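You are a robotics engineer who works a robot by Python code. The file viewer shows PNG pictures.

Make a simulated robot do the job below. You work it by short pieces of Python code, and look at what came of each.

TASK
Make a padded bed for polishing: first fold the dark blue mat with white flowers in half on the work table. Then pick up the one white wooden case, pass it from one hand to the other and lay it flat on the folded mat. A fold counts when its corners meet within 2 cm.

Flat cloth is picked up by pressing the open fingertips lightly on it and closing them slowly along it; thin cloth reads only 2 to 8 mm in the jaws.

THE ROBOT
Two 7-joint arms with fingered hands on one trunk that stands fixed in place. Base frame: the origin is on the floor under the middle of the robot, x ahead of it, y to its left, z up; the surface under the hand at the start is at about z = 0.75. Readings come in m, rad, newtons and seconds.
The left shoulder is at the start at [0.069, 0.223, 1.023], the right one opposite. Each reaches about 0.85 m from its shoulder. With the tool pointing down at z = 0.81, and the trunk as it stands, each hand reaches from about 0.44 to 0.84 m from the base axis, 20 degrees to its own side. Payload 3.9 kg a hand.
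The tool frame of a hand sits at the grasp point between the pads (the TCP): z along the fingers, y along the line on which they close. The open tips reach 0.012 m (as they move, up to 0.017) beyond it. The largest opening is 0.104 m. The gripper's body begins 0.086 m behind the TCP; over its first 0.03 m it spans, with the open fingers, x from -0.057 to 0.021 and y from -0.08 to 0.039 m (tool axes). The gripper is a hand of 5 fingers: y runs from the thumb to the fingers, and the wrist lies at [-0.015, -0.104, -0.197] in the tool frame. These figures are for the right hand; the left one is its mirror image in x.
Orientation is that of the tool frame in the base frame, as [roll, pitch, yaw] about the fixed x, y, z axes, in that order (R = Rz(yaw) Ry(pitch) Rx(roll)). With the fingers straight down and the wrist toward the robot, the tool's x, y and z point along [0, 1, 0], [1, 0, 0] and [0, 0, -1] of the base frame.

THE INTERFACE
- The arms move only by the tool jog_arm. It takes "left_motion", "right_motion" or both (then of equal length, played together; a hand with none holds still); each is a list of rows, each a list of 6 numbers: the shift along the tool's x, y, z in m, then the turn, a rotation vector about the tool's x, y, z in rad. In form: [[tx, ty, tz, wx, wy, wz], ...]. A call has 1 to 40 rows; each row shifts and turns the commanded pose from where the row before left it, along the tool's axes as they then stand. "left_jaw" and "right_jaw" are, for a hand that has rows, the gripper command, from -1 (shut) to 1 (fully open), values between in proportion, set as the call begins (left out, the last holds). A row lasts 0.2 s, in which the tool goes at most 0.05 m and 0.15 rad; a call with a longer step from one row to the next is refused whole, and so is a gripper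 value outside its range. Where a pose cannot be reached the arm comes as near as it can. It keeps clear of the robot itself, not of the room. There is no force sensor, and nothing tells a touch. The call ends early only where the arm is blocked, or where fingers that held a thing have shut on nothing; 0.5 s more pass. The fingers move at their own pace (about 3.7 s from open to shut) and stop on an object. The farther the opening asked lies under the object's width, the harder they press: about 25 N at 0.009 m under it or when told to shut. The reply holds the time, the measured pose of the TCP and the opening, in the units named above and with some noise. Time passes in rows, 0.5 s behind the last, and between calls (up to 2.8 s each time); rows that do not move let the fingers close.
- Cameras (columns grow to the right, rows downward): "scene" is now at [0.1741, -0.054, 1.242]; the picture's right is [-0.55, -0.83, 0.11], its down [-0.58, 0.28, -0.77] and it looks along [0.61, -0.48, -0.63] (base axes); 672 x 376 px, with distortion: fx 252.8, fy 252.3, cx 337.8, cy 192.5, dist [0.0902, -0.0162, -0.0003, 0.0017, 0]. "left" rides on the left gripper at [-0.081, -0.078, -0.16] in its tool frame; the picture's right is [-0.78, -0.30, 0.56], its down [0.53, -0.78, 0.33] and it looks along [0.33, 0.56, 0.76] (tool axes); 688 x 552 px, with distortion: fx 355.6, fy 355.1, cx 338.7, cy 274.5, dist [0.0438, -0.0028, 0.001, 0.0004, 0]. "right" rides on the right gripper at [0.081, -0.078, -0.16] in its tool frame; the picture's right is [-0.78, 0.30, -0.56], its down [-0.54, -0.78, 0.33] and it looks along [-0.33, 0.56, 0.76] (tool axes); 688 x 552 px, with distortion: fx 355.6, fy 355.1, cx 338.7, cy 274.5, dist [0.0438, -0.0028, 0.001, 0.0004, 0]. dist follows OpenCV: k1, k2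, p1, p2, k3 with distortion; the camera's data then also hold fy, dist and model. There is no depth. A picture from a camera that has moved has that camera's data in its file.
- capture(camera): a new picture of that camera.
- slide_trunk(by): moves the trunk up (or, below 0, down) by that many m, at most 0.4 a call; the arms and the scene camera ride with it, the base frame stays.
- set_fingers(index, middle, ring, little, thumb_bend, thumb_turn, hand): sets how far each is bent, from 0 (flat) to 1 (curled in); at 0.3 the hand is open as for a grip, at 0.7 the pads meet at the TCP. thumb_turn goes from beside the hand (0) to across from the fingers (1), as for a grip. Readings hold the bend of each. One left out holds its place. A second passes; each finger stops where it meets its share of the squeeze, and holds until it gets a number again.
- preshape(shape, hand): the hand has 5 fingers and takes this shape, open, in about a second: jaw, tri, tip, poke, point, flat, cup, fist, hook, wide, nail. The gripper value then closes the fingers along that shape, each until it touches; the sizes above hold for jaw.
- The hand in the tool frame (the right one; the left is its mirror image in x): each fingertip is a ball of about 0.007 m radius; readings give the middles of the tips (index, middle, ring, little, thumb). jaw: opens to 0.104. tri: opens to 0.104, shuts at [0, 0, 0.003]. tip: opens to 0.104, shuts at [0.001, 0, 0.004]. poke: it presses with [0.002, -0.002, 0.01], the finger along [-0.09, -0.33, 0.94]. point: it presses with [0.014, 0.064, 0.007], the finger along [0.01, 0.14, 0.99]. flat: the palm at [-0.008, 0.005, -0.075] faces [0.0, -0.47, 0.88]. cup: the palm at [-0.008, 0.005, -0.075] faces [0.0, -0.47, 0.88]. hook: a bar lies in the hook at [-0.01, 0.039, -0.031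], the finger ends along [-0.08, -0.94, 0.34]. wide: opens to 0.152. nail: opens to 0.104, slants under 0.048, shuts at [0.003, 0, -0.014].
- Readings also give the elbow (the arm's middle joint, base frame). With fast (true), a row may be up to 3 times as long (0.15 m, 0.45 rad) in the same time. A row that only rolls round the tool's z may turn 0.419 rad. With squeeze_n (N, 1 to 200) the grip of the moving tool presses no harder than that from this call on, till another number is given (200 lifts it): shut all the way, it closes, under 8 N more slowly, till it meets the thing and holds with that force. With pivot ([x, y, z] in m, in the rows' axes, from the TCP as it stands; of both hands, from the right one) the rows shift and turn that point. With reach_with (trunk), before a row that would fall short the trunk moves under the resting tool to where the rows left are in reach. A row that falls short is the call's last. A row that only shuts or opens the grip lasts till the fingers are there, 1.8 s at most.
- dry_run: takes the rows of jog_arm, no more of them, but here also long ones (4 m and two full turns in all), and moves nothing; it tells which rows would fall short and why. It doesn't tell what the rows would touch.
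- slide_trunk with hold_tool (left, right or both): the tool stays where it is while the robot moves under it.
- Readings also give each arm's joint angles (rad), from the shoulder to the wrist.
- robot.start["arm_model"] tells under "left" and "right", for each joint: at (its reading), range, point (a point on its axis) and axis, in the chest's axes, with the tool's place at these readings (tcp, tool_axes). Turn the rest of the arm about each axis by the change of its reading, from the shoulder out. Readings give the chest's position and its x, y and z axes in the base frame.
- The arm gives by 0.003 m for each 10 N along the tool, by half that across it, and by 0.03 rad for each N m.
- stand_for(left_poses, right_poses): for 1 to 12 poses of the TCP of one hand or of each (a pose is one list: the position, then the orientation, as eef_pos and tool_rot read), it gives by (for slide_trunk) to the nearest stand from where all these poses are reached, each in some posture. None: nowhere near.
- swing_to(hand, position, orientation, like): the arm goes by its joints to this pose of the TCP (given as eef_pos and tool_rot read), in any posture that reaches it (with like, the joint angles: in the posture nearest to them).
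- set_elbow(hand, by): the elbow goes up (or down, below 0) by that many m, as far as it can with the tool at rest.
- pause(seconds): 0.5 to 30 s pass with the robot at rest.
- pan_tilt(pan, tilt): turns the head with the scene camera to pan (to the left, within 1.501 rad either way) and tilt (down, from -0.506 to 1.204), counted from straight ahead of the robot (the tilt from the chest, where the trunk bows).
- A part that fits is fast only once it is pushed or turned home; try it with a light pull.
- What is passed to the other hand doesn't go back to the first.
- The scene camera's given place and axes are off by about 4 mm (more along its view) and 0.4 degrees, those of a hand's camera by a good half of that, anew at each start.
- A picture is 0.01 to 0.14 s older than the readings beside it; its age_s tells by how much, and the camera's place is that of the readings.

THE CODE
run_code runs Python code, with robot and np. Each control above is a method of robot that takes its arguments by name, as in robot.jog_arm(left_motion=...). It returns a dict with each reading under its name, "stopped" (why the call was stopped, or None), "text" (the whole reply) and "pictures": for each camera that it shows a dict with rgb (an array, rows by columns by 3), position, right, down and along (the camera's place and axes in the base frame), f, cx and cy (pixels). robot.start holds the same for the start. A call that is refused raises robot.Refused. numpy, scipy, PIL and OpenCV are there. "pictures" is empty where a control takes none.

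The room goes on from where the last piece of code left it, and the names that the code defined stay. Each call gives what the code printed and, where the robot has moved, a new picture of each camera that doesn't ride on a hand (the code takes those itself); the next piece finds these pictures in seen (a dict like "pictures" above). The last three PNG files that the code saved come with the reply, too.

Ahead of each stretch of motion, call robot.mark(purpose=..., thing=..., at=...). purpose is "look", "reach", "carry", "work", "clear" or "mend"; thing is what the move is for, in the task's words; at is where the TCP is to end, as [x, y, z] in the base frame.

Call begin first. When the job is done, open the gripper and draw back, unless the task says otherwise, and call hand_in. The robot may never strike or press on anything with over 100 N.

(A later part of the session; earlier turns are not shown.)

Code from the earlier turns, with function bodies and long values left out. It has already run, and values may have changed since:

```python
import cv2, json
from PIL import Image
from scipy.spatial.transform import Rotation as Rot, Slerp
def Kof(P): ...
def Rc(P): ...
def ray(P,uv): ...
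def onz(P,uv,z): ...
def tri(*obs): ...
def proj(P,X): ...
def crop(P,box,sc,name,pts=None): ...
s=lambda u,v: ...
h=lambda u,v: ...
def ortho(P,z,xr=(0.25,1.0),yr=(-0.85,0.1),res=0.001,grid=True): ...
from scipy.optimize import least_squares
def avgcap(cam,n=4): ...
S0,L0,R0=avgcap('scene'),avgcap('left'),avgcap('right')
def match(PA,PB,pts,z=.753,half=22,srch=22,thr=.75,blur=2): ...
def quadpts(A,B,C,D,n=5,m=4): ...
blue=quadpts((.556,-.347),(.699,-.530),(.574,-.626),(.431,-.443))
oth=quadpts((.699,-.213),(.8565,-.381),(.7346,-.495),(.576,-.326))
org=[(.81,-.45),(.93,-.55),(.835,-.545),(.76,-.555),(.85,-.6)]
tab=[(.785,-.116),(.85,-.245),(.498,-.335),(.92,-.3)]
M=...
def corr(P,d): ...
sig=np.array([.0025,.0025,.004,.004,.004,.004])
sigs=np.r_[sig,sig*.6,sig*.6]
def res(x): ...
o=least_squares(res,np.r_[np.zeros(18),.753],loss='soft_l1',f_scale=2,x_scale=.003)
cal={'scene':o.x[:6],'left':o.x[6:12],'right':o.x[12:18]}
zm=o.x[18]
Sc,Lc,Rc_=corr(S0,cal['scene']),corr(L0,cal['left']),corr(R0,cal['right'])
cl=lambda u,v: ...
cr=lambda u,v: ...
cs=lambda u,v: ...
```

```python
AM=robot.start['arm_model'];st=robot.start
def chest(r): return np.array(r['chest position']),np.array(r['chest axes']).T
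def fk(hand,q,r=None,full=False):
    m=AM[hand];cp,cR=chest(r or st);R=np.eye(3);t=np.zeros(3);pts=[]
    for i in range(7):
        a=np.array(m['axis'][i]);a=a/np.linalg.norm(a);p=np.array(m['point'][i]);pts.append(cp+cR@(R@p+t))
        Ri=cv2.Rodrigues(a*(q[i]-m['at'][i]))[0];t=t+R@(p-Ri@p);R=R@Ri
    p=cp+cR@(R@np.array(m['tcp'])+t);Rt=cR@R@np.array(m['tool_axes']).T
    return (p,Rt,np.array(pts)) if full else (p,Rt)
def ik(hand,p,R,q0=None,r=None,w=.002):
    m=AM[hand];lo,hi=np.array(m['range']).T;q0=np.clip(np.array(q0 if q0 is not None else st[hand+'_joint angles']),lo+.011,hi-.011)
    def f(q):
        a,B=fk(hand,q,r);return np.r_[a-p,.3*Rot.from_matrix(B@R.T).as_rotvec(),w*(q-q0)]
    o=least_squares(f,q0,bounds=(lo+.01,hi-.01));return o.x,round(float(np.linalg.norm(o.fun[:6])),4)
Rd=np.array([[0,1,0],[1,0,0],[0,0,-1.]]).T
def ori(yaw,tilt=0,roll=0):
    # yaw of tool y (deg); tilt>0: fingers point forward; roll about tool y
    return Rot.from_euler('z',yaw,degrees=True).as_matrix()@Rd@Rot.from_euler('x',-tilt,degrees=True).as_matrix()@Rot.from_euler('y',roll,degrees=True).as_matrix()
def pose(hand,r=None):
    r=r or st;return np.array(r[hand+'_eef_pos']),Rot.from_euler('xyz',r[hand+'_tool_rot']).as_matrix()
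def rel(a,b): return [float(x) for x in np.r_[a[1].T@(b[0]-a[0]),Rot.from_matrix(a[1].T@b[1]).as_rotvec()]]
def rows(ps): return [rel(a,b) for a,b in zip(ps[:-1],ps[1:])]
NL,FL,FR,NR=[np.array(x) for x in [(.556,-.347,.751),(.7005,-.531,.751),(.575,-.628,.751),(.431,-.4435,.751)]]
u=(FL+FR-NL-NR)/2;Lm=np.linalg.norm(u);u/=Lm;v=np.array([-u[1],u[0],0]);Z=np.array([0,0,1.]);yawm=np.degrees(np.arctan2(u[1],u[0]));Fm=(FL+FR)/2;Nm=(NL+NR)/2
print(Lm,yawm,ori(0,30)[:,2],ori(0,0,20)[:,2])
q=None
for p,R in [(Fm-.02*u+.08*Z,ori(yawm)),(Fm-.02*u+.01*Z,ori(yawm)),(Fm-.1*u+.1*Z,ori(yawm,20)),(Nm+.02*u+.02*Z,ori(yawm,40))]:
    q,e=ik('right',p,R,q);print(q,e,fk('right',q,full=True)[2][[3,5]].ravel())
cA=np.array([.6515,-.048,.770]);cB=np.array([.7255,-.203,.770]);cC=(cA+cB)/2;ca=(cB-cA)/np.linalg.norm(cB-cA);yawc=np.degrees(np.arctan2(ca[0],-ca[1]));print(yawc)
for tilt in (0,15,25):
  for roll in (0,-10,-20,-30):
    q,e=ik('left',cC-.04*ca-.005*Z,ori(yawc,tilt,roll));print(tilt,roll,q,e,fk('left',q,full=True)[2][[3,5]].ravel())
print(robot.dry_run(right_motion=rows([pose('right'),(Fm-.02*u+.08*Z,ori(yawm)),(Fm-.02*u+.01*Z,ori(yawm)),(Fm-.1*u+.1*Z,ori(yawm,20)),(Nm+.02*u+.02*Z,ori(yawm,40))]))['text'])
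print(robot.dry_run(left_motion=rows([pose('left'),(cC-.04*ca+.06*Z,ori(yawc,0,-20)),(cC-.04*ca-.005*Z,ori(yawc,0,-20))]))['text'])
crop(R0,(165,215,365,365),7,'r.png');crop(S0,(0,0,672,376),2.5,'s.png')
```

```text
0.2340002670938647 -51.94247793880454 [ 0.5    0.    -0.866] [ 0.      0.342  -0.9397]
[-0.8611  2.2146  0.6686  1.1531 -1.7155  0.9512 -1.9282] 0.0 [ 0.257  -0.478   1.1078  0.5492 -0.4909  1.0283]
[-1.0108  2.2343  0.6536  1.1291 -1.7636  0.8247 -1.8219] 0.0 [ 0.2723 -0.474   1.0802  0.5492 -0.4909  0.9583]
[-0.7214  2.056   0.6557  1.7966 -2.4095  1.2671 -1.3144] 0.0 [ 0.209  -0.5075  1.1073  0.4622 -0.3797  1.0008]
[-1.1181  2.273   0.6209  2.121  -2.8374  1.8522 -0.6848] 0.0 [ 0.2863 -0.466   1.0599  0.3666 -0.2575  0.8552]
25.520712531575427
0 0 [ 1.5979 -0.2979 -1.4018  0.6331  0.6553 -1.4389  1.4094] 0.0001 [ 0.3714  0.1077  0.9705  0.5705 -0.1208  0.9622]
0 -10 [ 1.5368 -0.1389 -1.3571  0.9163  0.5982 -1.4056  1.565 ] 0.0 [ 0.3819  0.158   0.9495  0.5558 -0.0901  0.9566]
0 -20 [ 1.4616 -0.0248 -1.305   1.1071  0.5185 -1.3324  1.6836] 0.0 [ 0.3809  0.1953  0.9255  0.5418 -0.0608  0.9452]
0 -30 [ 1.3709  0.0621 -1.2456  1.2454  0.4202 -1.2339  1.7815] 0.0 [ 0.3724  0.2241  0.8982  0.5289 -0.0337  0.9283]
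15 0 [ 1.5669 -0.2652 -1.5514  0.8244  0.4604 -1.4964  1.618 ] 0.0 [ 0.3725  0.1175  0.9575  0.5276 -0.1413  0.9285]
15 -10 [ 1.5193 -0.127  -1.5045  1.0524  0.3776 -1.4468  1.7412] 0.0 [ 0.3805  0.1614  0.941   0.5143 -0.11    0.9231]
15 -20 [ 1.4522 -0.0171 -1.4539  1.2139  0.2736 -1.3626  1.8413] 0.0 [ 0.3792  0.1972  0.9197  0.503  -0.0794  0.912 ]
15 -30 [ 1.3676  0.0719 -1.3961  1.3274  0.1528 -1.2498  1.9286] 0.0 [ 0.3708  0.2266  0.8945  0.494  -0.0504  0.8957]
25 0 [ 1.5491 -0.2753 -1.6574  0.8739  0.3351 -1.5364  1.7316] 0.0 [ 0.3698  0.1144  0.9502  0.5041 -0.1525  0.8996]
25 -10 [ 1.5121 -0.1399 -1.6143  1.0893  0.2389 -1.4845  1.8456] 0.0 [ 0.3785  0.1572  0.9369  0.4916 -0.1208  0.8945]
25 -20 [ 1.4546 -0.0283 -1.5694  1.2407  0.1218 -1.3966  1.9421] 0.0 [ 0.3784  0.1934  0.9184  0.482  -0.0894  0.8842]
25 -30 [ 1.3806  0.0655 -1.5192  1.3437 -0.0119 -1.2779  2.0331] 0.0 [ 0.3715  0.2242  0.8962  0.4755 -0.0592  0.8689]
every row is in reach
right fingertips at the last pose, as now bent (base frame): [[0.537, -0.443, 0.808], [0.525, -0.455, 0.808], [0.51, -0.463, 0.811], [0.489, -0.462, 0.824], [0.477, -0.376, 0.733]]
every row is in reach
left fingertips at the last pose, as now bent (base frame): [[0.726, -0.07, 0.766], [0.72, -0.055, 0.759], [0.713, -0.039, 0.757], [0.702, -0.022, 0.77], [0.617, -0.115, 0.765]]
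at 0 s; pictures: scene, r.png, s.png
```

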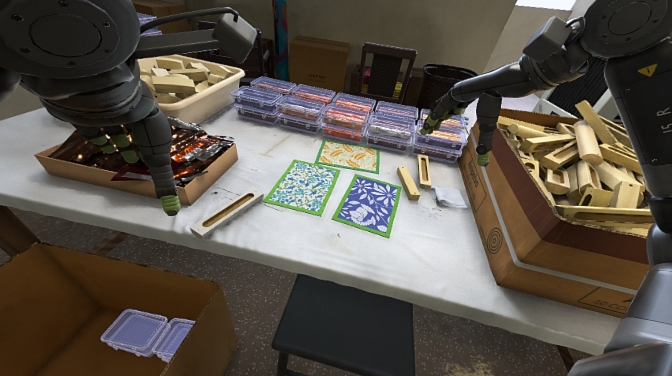

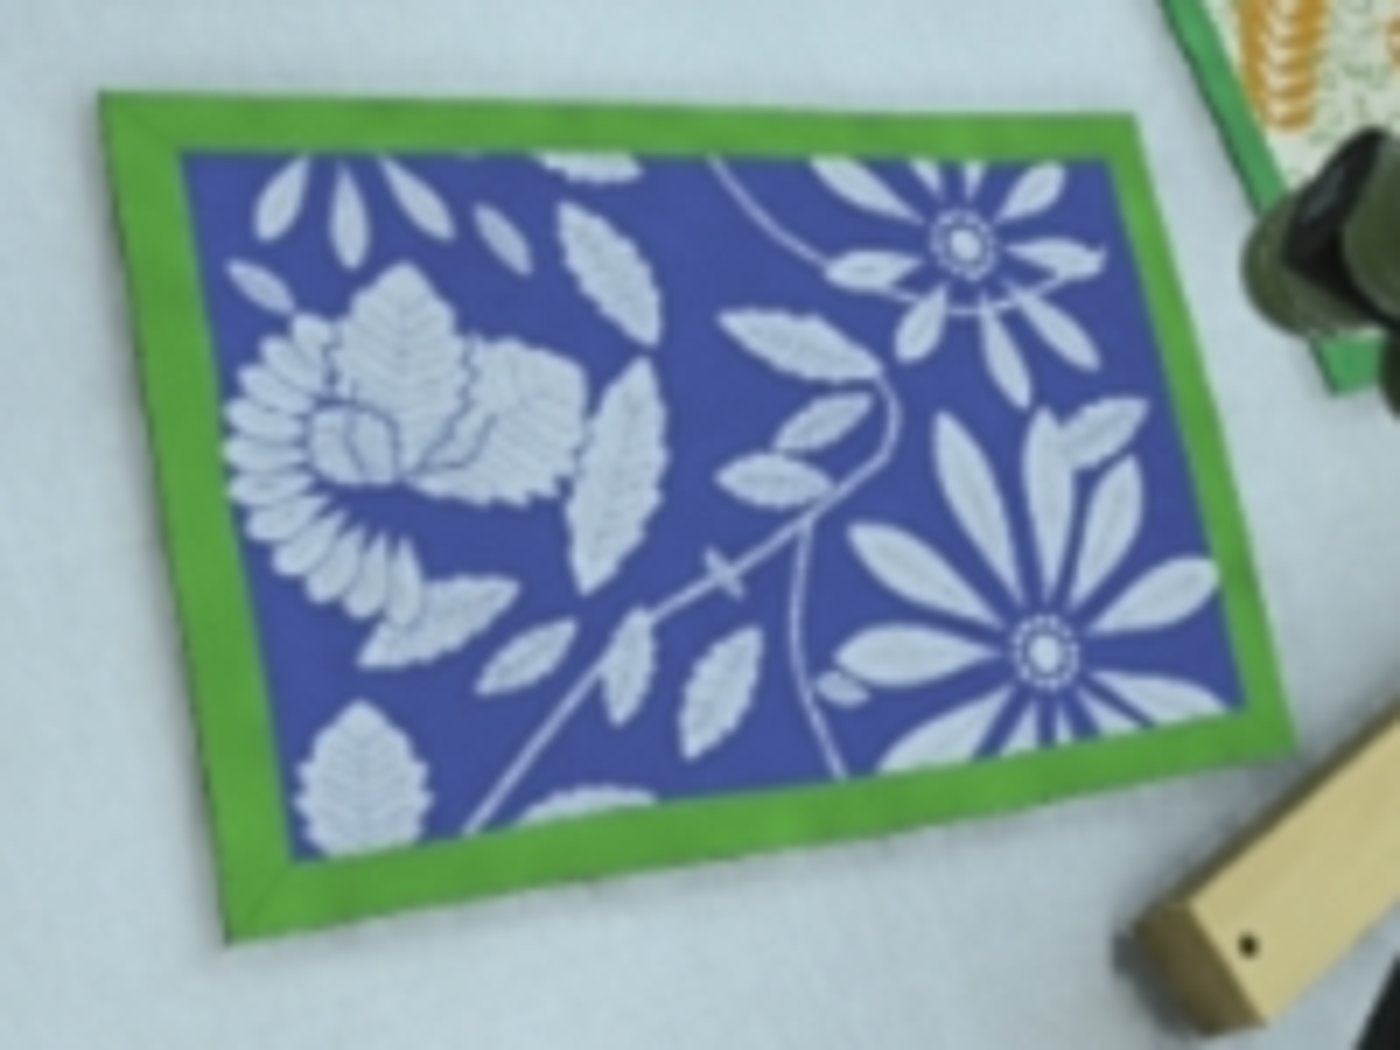

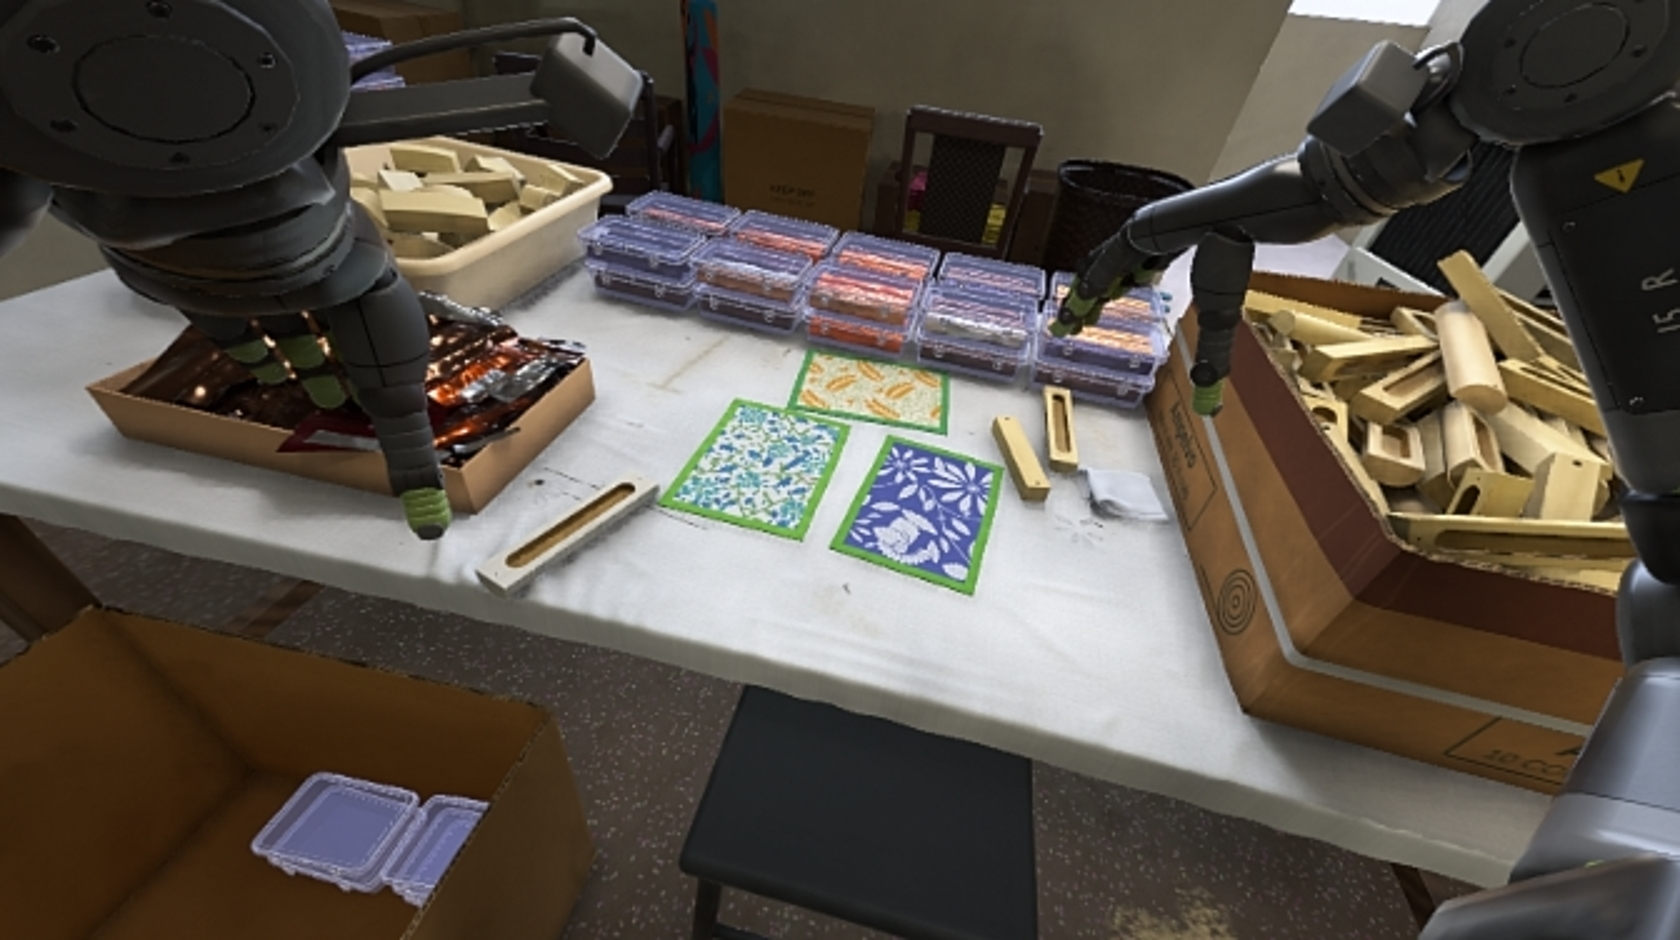

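```python
last=robot.start
cmd={hd:pose(hd) for hd in('left','right')}
def jaw(w): return float(np.clip(2*w/.104-1,-1,1))
from scipy.interpolate import PchipInterpolator, CubicSpline
def path(ps,n=None,step=.03,rstep=.09,ease=True):
    P=np.array([p for p,_ in ps]);R=Rot.from_matrix([r for _,r in ps])
    d=np.maximum(np.linalg.norm(np.diff(P,axis=0),axis=1)/step,(R[:-1].inv()*R[1:]).magnitude()/rstep)+1e-6
    T=np.r_[0,np.cumsum(d)];n=n or max(2,int(np.ceil(T[-1])));T/=T[-1]
    t=np.linspace(0,1,n+1)
    if ease: t=.25*t+.75*(3*t*t-2*t**3)
    t=np.clip(t,0,1)
    return list(zip(PchipInterpolator(T,P)(t),Slerp(T,R)(t).as_matrix()))
def show(r,hands):
    print('t',r['time'],'stopped',r['stopped'],'chest',r['chest position'])
    for hd in hands:
        p,R=pose(hd,r);print(hd,p,'err',p-cmd[hd][0],'rerr',Rot.from_matrix(cmd[hd][1].T@R).as_rotvec(),'w',r[hd+'_width'],'bend',r[hd+'_bend']);print('  tips',r[hd+'_fingertips']);print('  tipz',(p+np.array(r[hd+'_fingertips'])@R.T)[:,2]-.007,'q',r[hd+'_joint angles'],'elbow',r[hd+'_elbow'])
def play(left=None,right=None,**kw):
    global last
    hs=[]
    for hd,ps in(('left',left),('right',right)):
        if ps is not None: kw[hd+'_motion']=rows(ps);hs.append((hd,ps))
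    r=robot.jog_arm(**kw);last=r
    for hd,ps in hs: cmd[hd]=ps[-1]
    show(r,[a for a,_ in hs])
    if r['stopped']: print(r['text'])
    return r
def cap(cam,n=2): return corr(avgcap(cam,n),cal[cam])
b=onz(Sc,(1243/2.5,712/2.5),.748);print('box corner',b,[ (z,onz(Sc,(1395/2.5,545/2.5),z)) for z in (.9,.93,.96)])
G=Fm-.034*u+.003*v;Rg=ori(yawm)
pre=np.r_[G[:2],.80]
robot.mark(purpose='reach',thing='dark blue mat with white flowers',at=[float(G[0]),float(G[1]),.765])
mid=np.r_[(cmd['right'][0][:2]*.25+pre[:2]*.75),.92]
ps=path([cmd['right'],(mid,ori(yawm*.72)),(pre,Rg)],step=.025);print(len(ps))
play(right=ps,right_jaw=jaw(.042))
R1raw=avgcap('right');R1=corr(R1raw,cal['right'])
crop(R1,(0,0,688,552),2,'r.png',[NL,FL,FR,NR,Fm])
```

```text
box corner [ 0.2161 -0.574   0.748 ] [(0.9, array([ 0.2303, -0.6807,  0.9   ])), (0.93, array([ 0.2254, -0.6254,  0.93  ])), (0.96, array([ 0.2205, -0.5702,  0.96  ]))]
16
t 4.2 stopped None chest [0.0323, -0.0014, 1.03]
right [ 0.6175 -0.5516  0.8037] err [-0.0017 -0.0007  0.0037] rerr [-0.0036 -0.001  -0.0018] w 0.0415 bend [0.54, 0.54, 0.54, 0.54, 0.54, 1.0]
  tips [[0.0062, 0.0283, 0.0041], [-0.0107, 0.0287, 0.0039], [-0.0266, 0.0283, -0.0002], [-0.0418, 0.031, -0.012], [0.0002, -0.0293, 0.0029]]
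  tipz [0.7927 0.7929 0.797  0.8089 0.7937] q [-0.792, 2.267, 0.461, 1.251, -1.688, 0.841, -1.792] elbow [0.259, -0.4703, 1.1222]
at 4 s; pictures: scene, r.png
```

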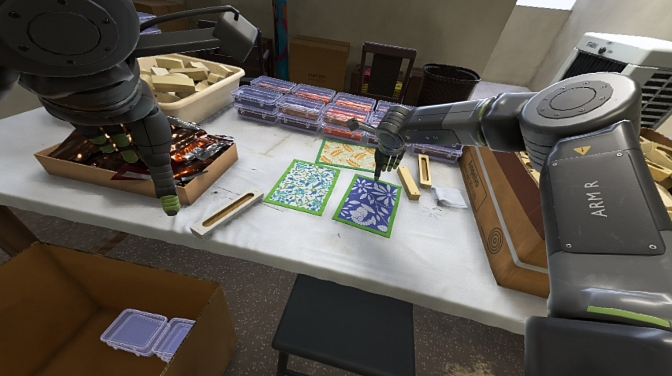

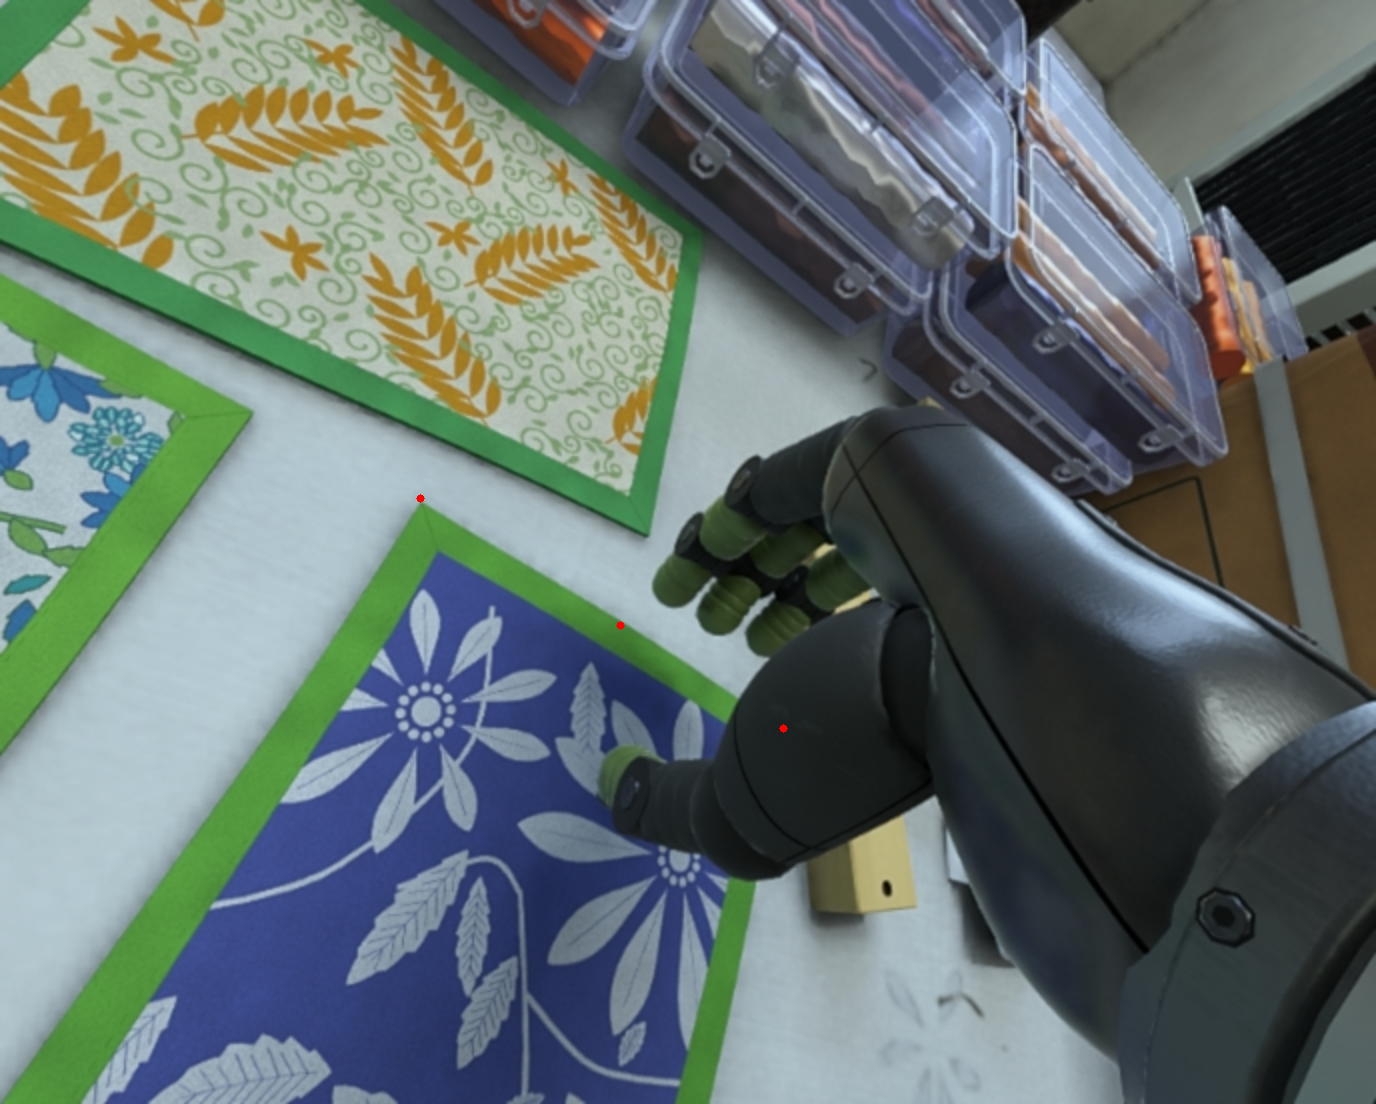

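```python
r=robot.capture(camera='right');print(r['text'])
pts=[p for p in quadpts(NL[:2],FL[:2],FR[:2],NR[:2],7,5)+oth+org]
mm=match(R1raw,R0,pts,z=.751,thr=.9);print(len(mm));M2=M+[(3,2,m[0],m[1],0) for m in mm]
def res(x):
    C=[corr(P,x[6*i:6*i+6]) for i,P in enumerate((S0,L0,R0))];C.append(corr(R1raw,x[12:18]+x[19:25]));r=[]
    for a,b,ua,ub,dz in M2: r+=list((proj(C[b],onz(C[a],ua,x[18]+dz))[0]-ub)/.3)
    return np.r_[r,x[:18]/sigs,x[19:22]/.0004,x[22:25]/.001]
o=least_squares(res,np.r_[np.zeros(18),.753,np.zeros(6)],loss='soft_l1',f_scale=2,x_scale=.003)
print(o.x,np.sqrt(np.diag(np.linalg.inv(o.jac.T@o.jac)))[18],np.median(abs(o.fun[:-24])))
cal={'scene':o.x[:6],'left':o.x[6:12],'right':o.x[12:18]};zm=o.x[18]
Sc,Lc,Rc_=corr(S0,cal['scene']),corr(L0,cal['left']),corr(R0,cal['right']);R1=corr(R1raw,cal['right'])
c7=lambda u,v:(165+u/7-.5,215+v/7-.5)
NL,FL,FR,NR=[onz(Rc_,c7(*a),zm) for a in [(100,90),(1134,114),(1297,748),(226,942)]]
print(NL,FL,FR,NR,onz(R1,h(423,501),zm))
u=(FL+FR-NL-NR)/2;Lm=np.linalg.norm(u);u/=Lm;v=np.array([-u[1],u[0],0]);yawm=np.degrees(np.arctan2(u[1],u[0]));Fm=(FL+FR)/2;Nm=(NL+NR)/2
def mf(p): d=np.array(p)-Nm;return np.array([d@u,d@v,d@Z]).T
print(Lm,yawm,mf([NL,FL,FR,NR]),mf(pose('right',last)[0]))
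print('hole far',tri((Lc,cl(819,211)),(Rc_,cr(1053,510)),(Sc,cs(910,197))))
print('hole near',tri((Lc,cl(245,999)),(Sc,cs(222,655))))
```

```text
taken
14
[-0.0004  0.      0.0025 -0.0066 -0.0034 -0.0011  0.0008 -0.0014 -0.0006 -0.0004  0.0015 -0.0014 -0.0007  0.0002 -0.0019  0.0013  0.0019  0.001
  0.7522 -0.0001  0.0001  0.0001 -0.0004  0.0001  0.0003] 0.0015889738269272975 0.239276413716046
[ 0.556  -0.3463  0.7522] [ 0.6994 -0.5301  0.7522] [ 0.5746 -0.6268  0.7522] [ 0.4306 -0.4428  0.7522] [ 0.6998 -0.5309  0.7522]
0.23338168322687167 -51.992997015333835 [[ 0.0006  0.0791  0.    ]
 [ 0.2337  0.079   0.    ]
 [ 0.2331 -0.079   0.    ]
 [-0.0006 -0.0791  0.    ]] [0.2002 0.0012 0.0515]
hole far (array([ 0.7245, -0.204 ,  0.7721]), [0.0005, 0.0003, 0.0006])
hole near (array([ 0.6514, -0.0495,  0.7705]), [0.0001, 0.0001])
at 4 s; pictures: none, as the robot has not moved
```

```python
p0,R_=cmd['right'];p1=p0-.0385*Z-.002*u+.001*v
play(right=path([cmd['right'],(p1,R_)],n=6))
print(mf(pose('right',last)[0]))
R2=cap('right');crop(R2,(150,200,500,480),4,'r.png')
```

```text
t 5.6 stopped None chest [0.0318, -0.0018, 1.0306]
right [ 0.6181 -0.5483  0.765 ] err [-0.0006  0.0004  0.0035] rerr [-0.0016 -0.001  -0.0018] w 0.0415 bend [0.54, 0.54, 0.54, 0.54, 0.54, 1.0]
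  tips [[0.0062, 0.0283, 0.0041], [-0.0107, 0.0287, 0.0039], [-0.0266, 0.0283, -0.0002], [-0.0418, 0.031, -0.012], [0.0002, -0.0293, 0.0029]]
  tipz [0.7539 0.7542 0.7583 0.7701 0.7551] q [-0.892, 2.272, 0.478, 1.241, -1.745, 0.787, -1.714] elbow [0.274, -0.4662, 1.1068]
[0.198  0.0037 0.0128]
at 6 s; pictures: scene, r.png
```

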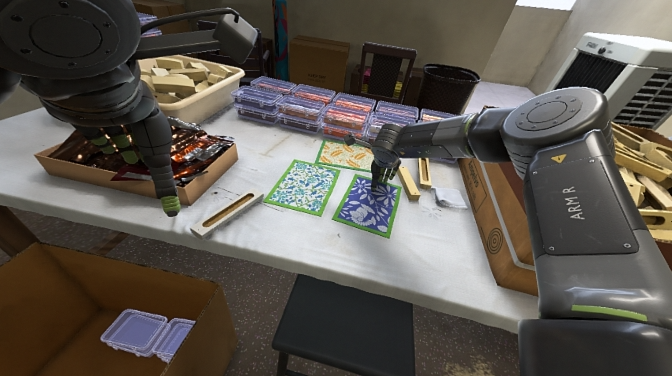

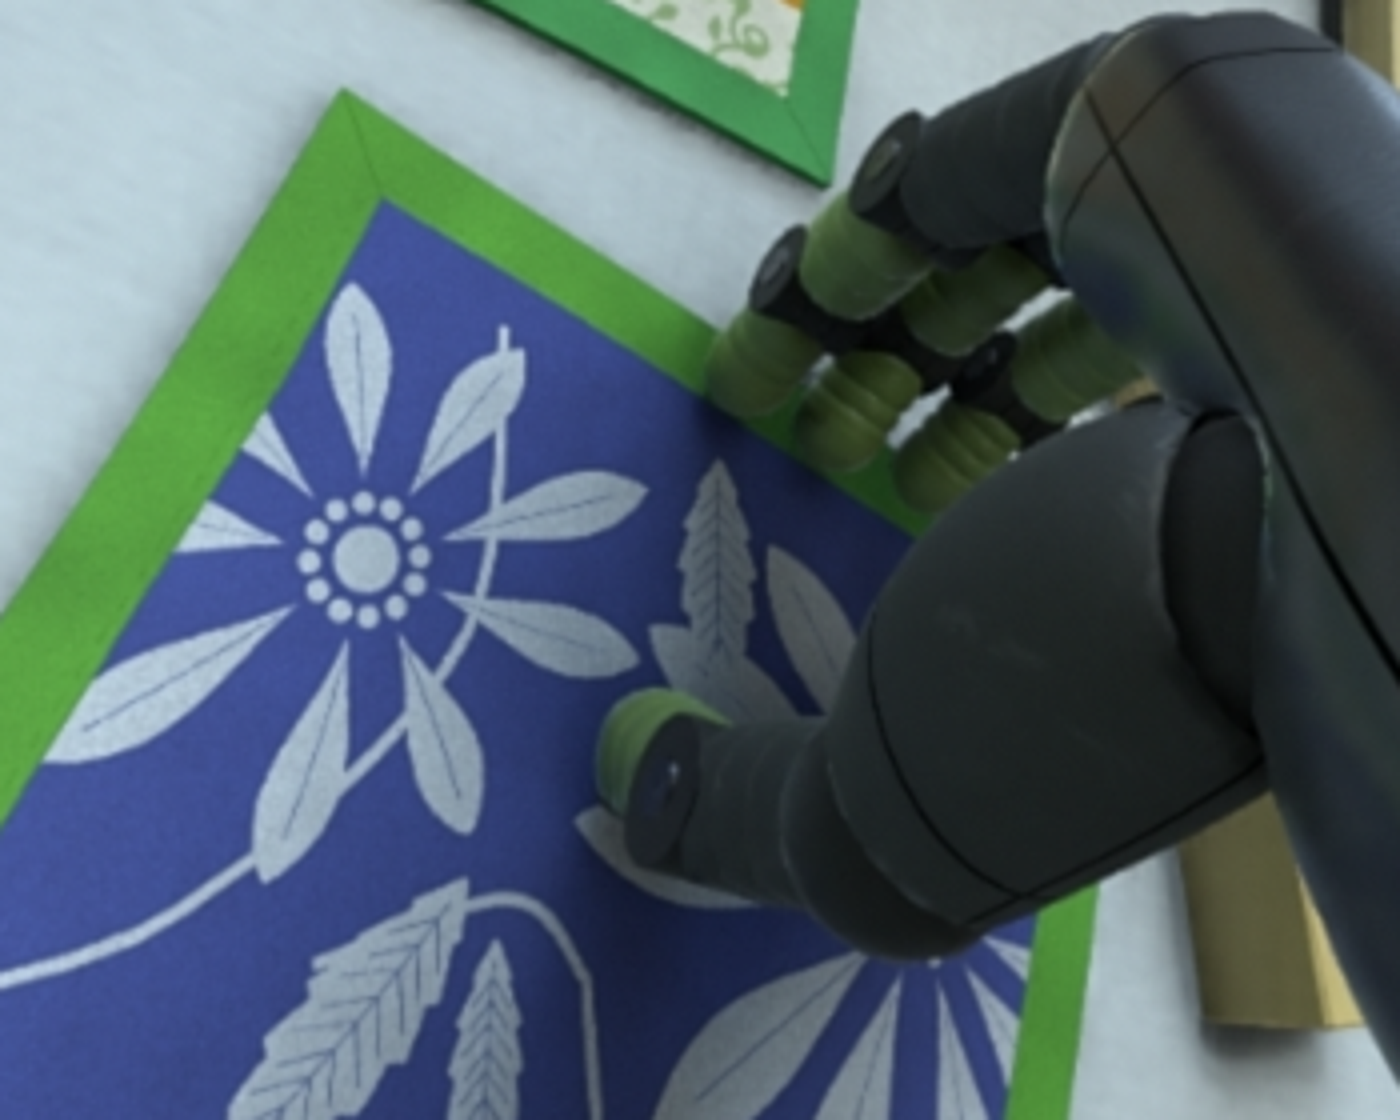

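```python
p0,R_=cmd['right']
play(right=path([cmd['right'],(p0-.0035*Z,R_)],n=2))
print(mf(pose('right',last)[0]))
R3=cap('right');crop(R3,(150,200,500,480),4,'r.png')
```

```text
t 6.6 stopped None chest [0.0308, -0.0014, 1.0294]
right [ 0.6191 -0.5492  0.7624] err [ 0.0004 -0.0005  0.0044] rerr [-0.0066 -0.003  -0.0038] w 0.0415 bend [0.54, 0.54, 0.54, 0.54, 0.54, 1.0]
  tips [[0.0051, 0.0274, 0.004], [-0.0107, 0.0287, 0.0039], [-0.0266, 0.0283, -0.0002], [-0.0418, 0.031, -0.012], [0.0002, -0.0293, 0.0029]]
  tipz [0.7516 0.7517 0.7559 0.7677 0.7523] q [-0.897, 2.276, 0.475, 1.237, -1.752, 0.78, -1.705] elbow [0.2744, -0.4691, 1.1065]
[0.1993 0.0039 0.0102]
at 7 s; pictures: scene, r.png
```

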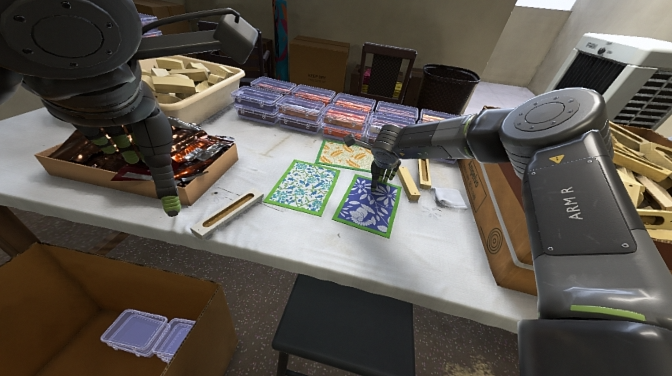

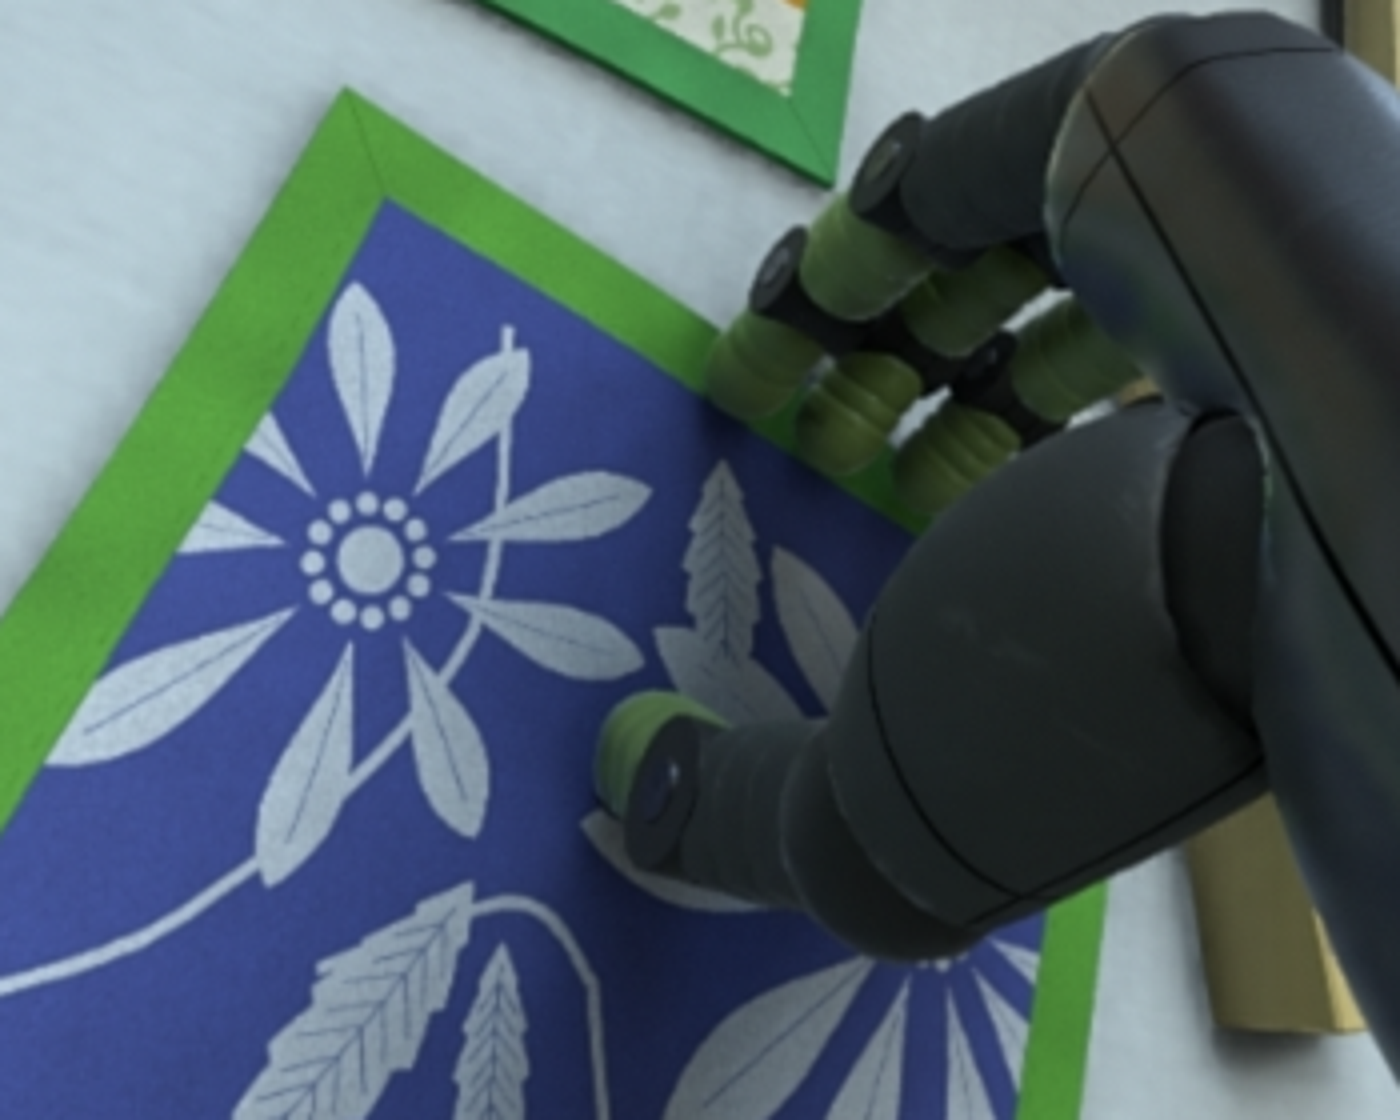

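```python
p0,R_=cmd['right']
play(right=path([cmd['right'],(p0-.0008*Z,R_)],n=2)+[(p0-.0008*Z,R_)]*8,right_jaw=-1)
print(mf(pose('right',last)[0]))
R4=cap('right');crop(R4,(0,150,500,552),3,'r.png');S4=cap('scene');crop(S4,(310,140,440,250),10,'s.png')
```

```text
t 10.9 stopped None chest [0.0308, -0.0014, 1.0294]
right [ 0.6188 -0.5491  0.7624] err [ 0.0001 -0.0004  0.0052] rerr [-0.0066 -0.003  -0.0038] w 0.0076 bend [0.65, 0.65, 0.68, 0.68, 0.75, 1.0]
  tips [[0.0056, 0.0138, 0.0035], [-0.0111, 0.0136, 0.0028], [-0.0265, 0.0093, -0.0004], [-0.0421, 0.0111, -0.0119], [0.0, 0.0044, -0.0013]]
  tipz [0.752  0.7527 0.7559 0.7675 0.7567] q [-0.895, 2.274, 0.475, 1.239, -1.754, 0.78, -1.705] elbow [0.2744, -0.4691, 1.1065]
[0.1991 0.0037 0.0102]
at 11 s; pictures: scene, r.png, s.png
```

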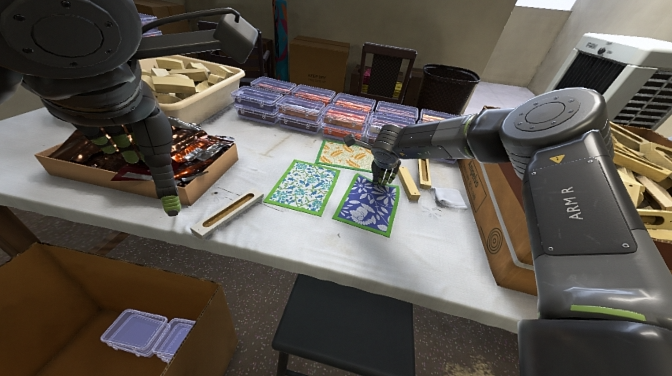

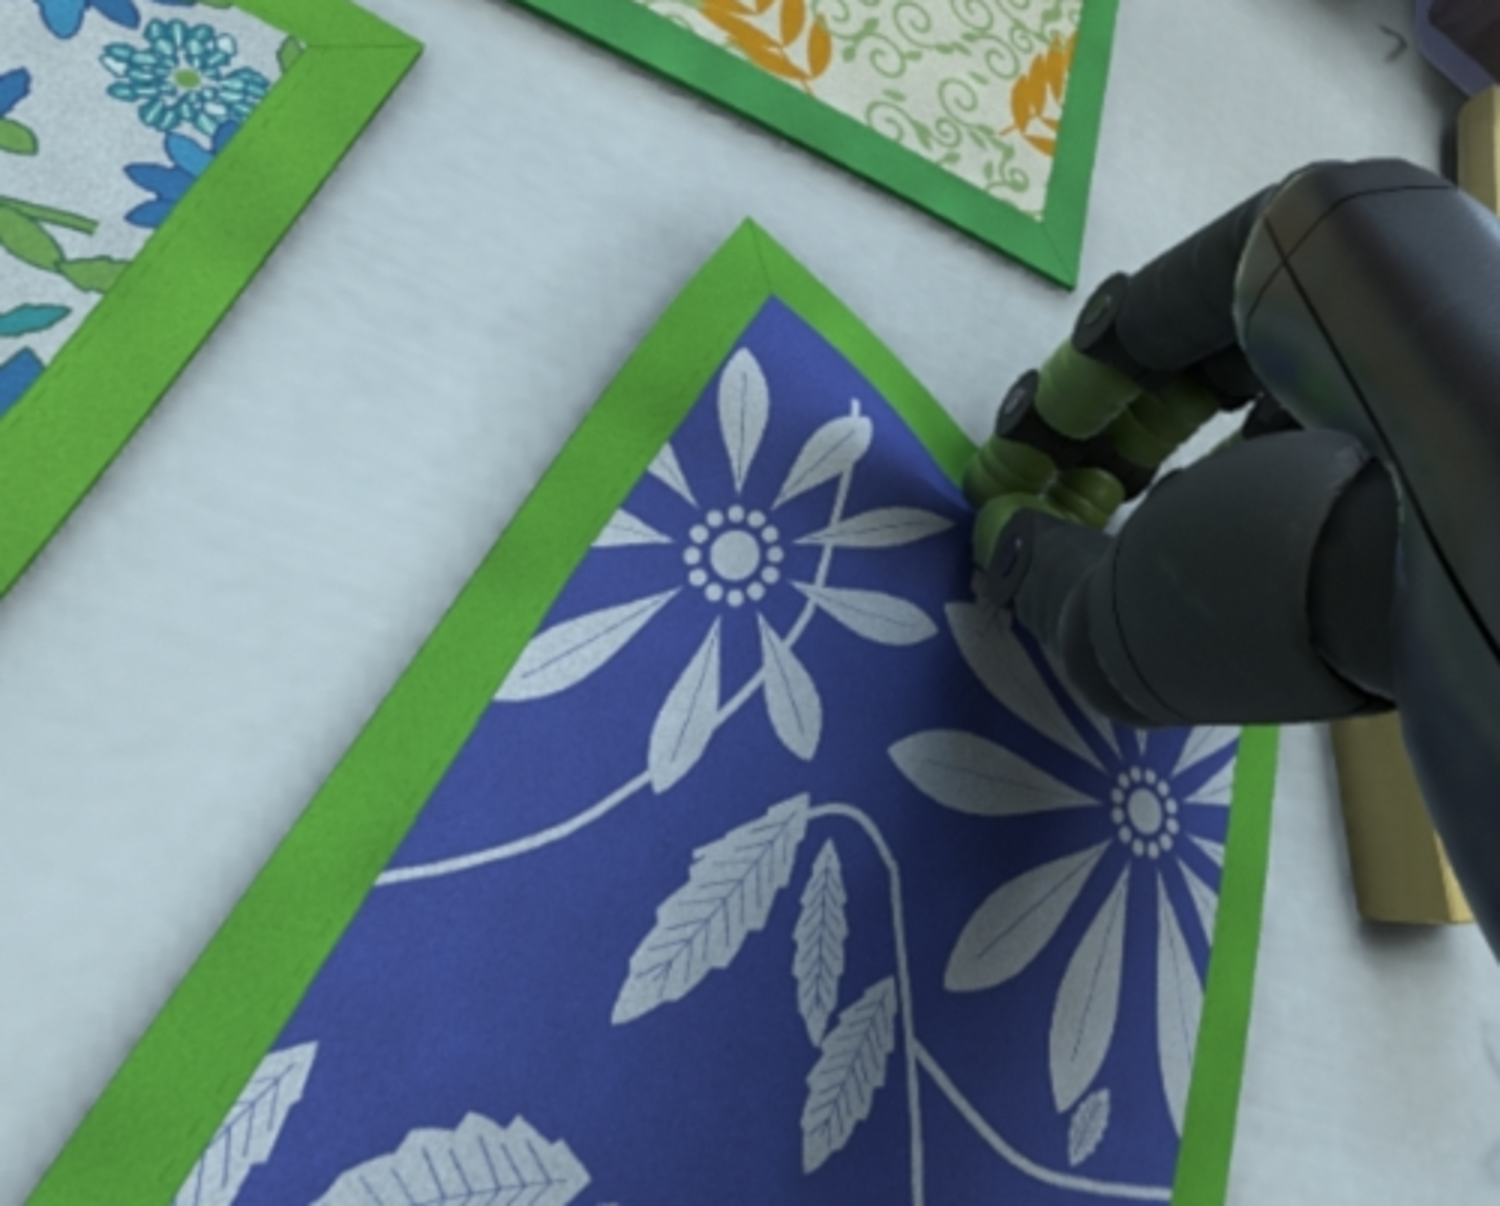

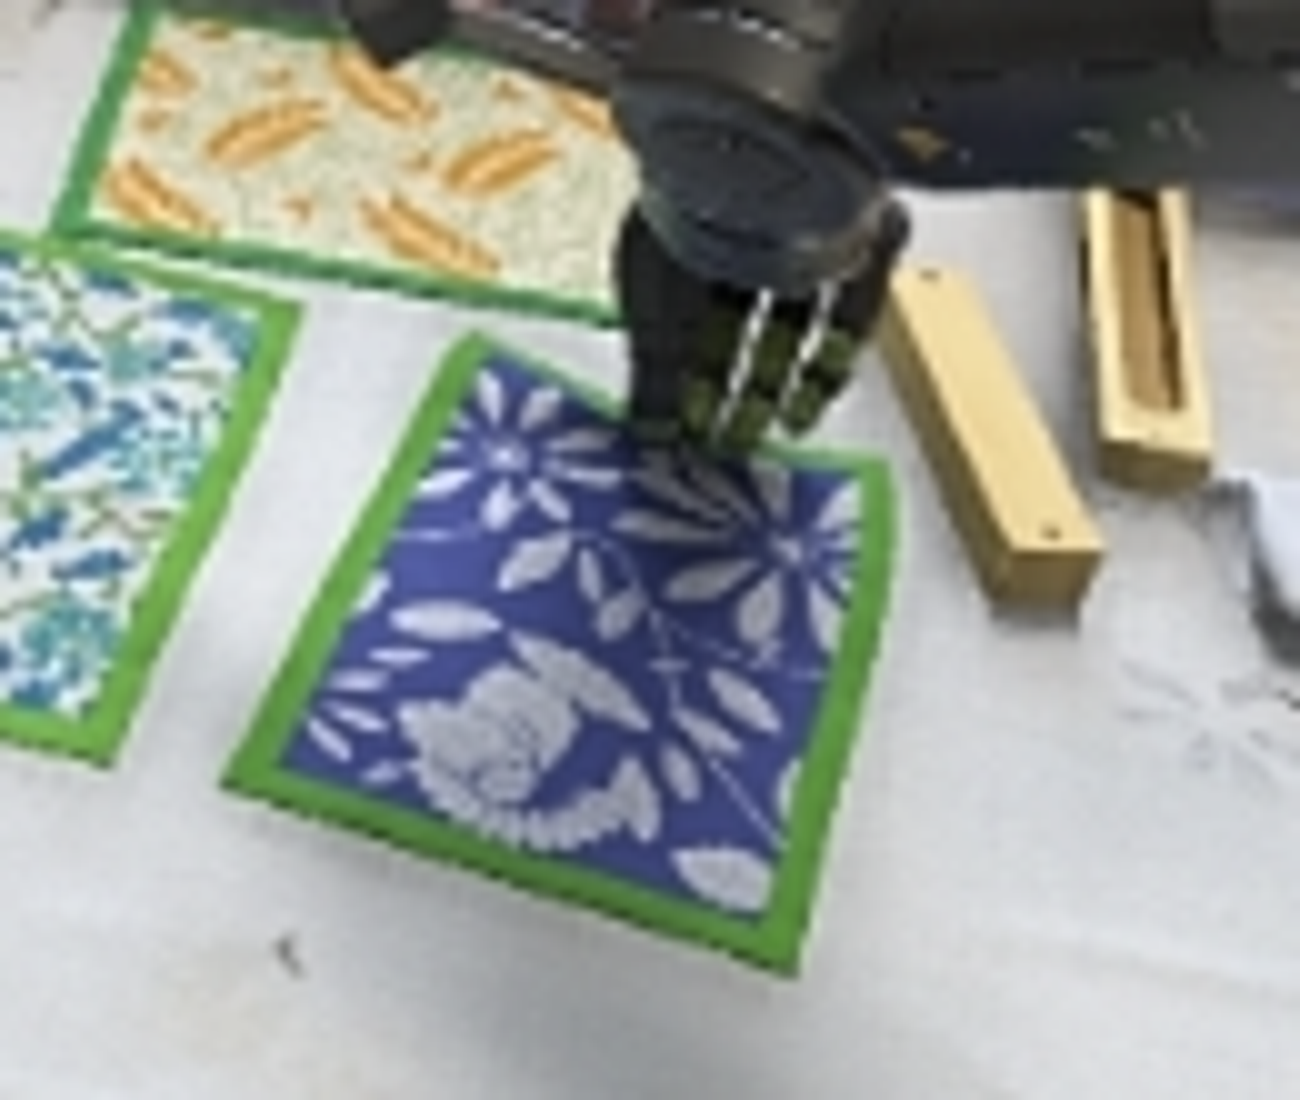

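```python
off=np.array([0,0,.0035])
def W(a,b,c): return Nm+a*u+b*v+c*Z
robot.mark(purpose='work',thing='dark blue mat with white flowers',at=[float(x) for x in W(.03,.003,.025)])
ps=path([cmd['right'],(W(.193,.0035,.04)-off,ori(yawm,3)),(W(.165,.0035,.078)-off,ori(yawm,12))],n=8)
play(right=ps)
print(mf(pose('right',last)[0]))
R5=cap('right');crop(R5,(0,150,500,552),3,'r.png');S5=cap('scene');crop(S5,(310,140,440,250),10,'s.png')
```

```text
t 12.9 stopped None chest [0.0313, -0.0017, 1.0294]
right [ 0.5974 -0.5219  0.8284] err [-0.0002  0.0005  0.0017] rerr [-0.0022 -0.0017  0.0031] w 0.0071 bend [0.65, 0.65, 0.68, 0.68, 0.75, 1.0]
  tips [[0.0056, 0.0138, 0.0035], [-0.011, 0.0144, 0.0041], [-0.0265, 0.0093, -0.0004], [-0.0421, 0.0111, -0.0119], [0.0, 0.0044, -0.0013]]
  tipz [0.8209 0.8204 0.8238 0.8354 0.8236] q [-0.623, 2.253, 0.351, 1.599, -2.112, 0.953, -1.333] elbow [0.2367, -0.4742, 1.1527]
[0.1645 0.0036 0.0762]
at 13 s; pictures: scene, r.png, s.png
```

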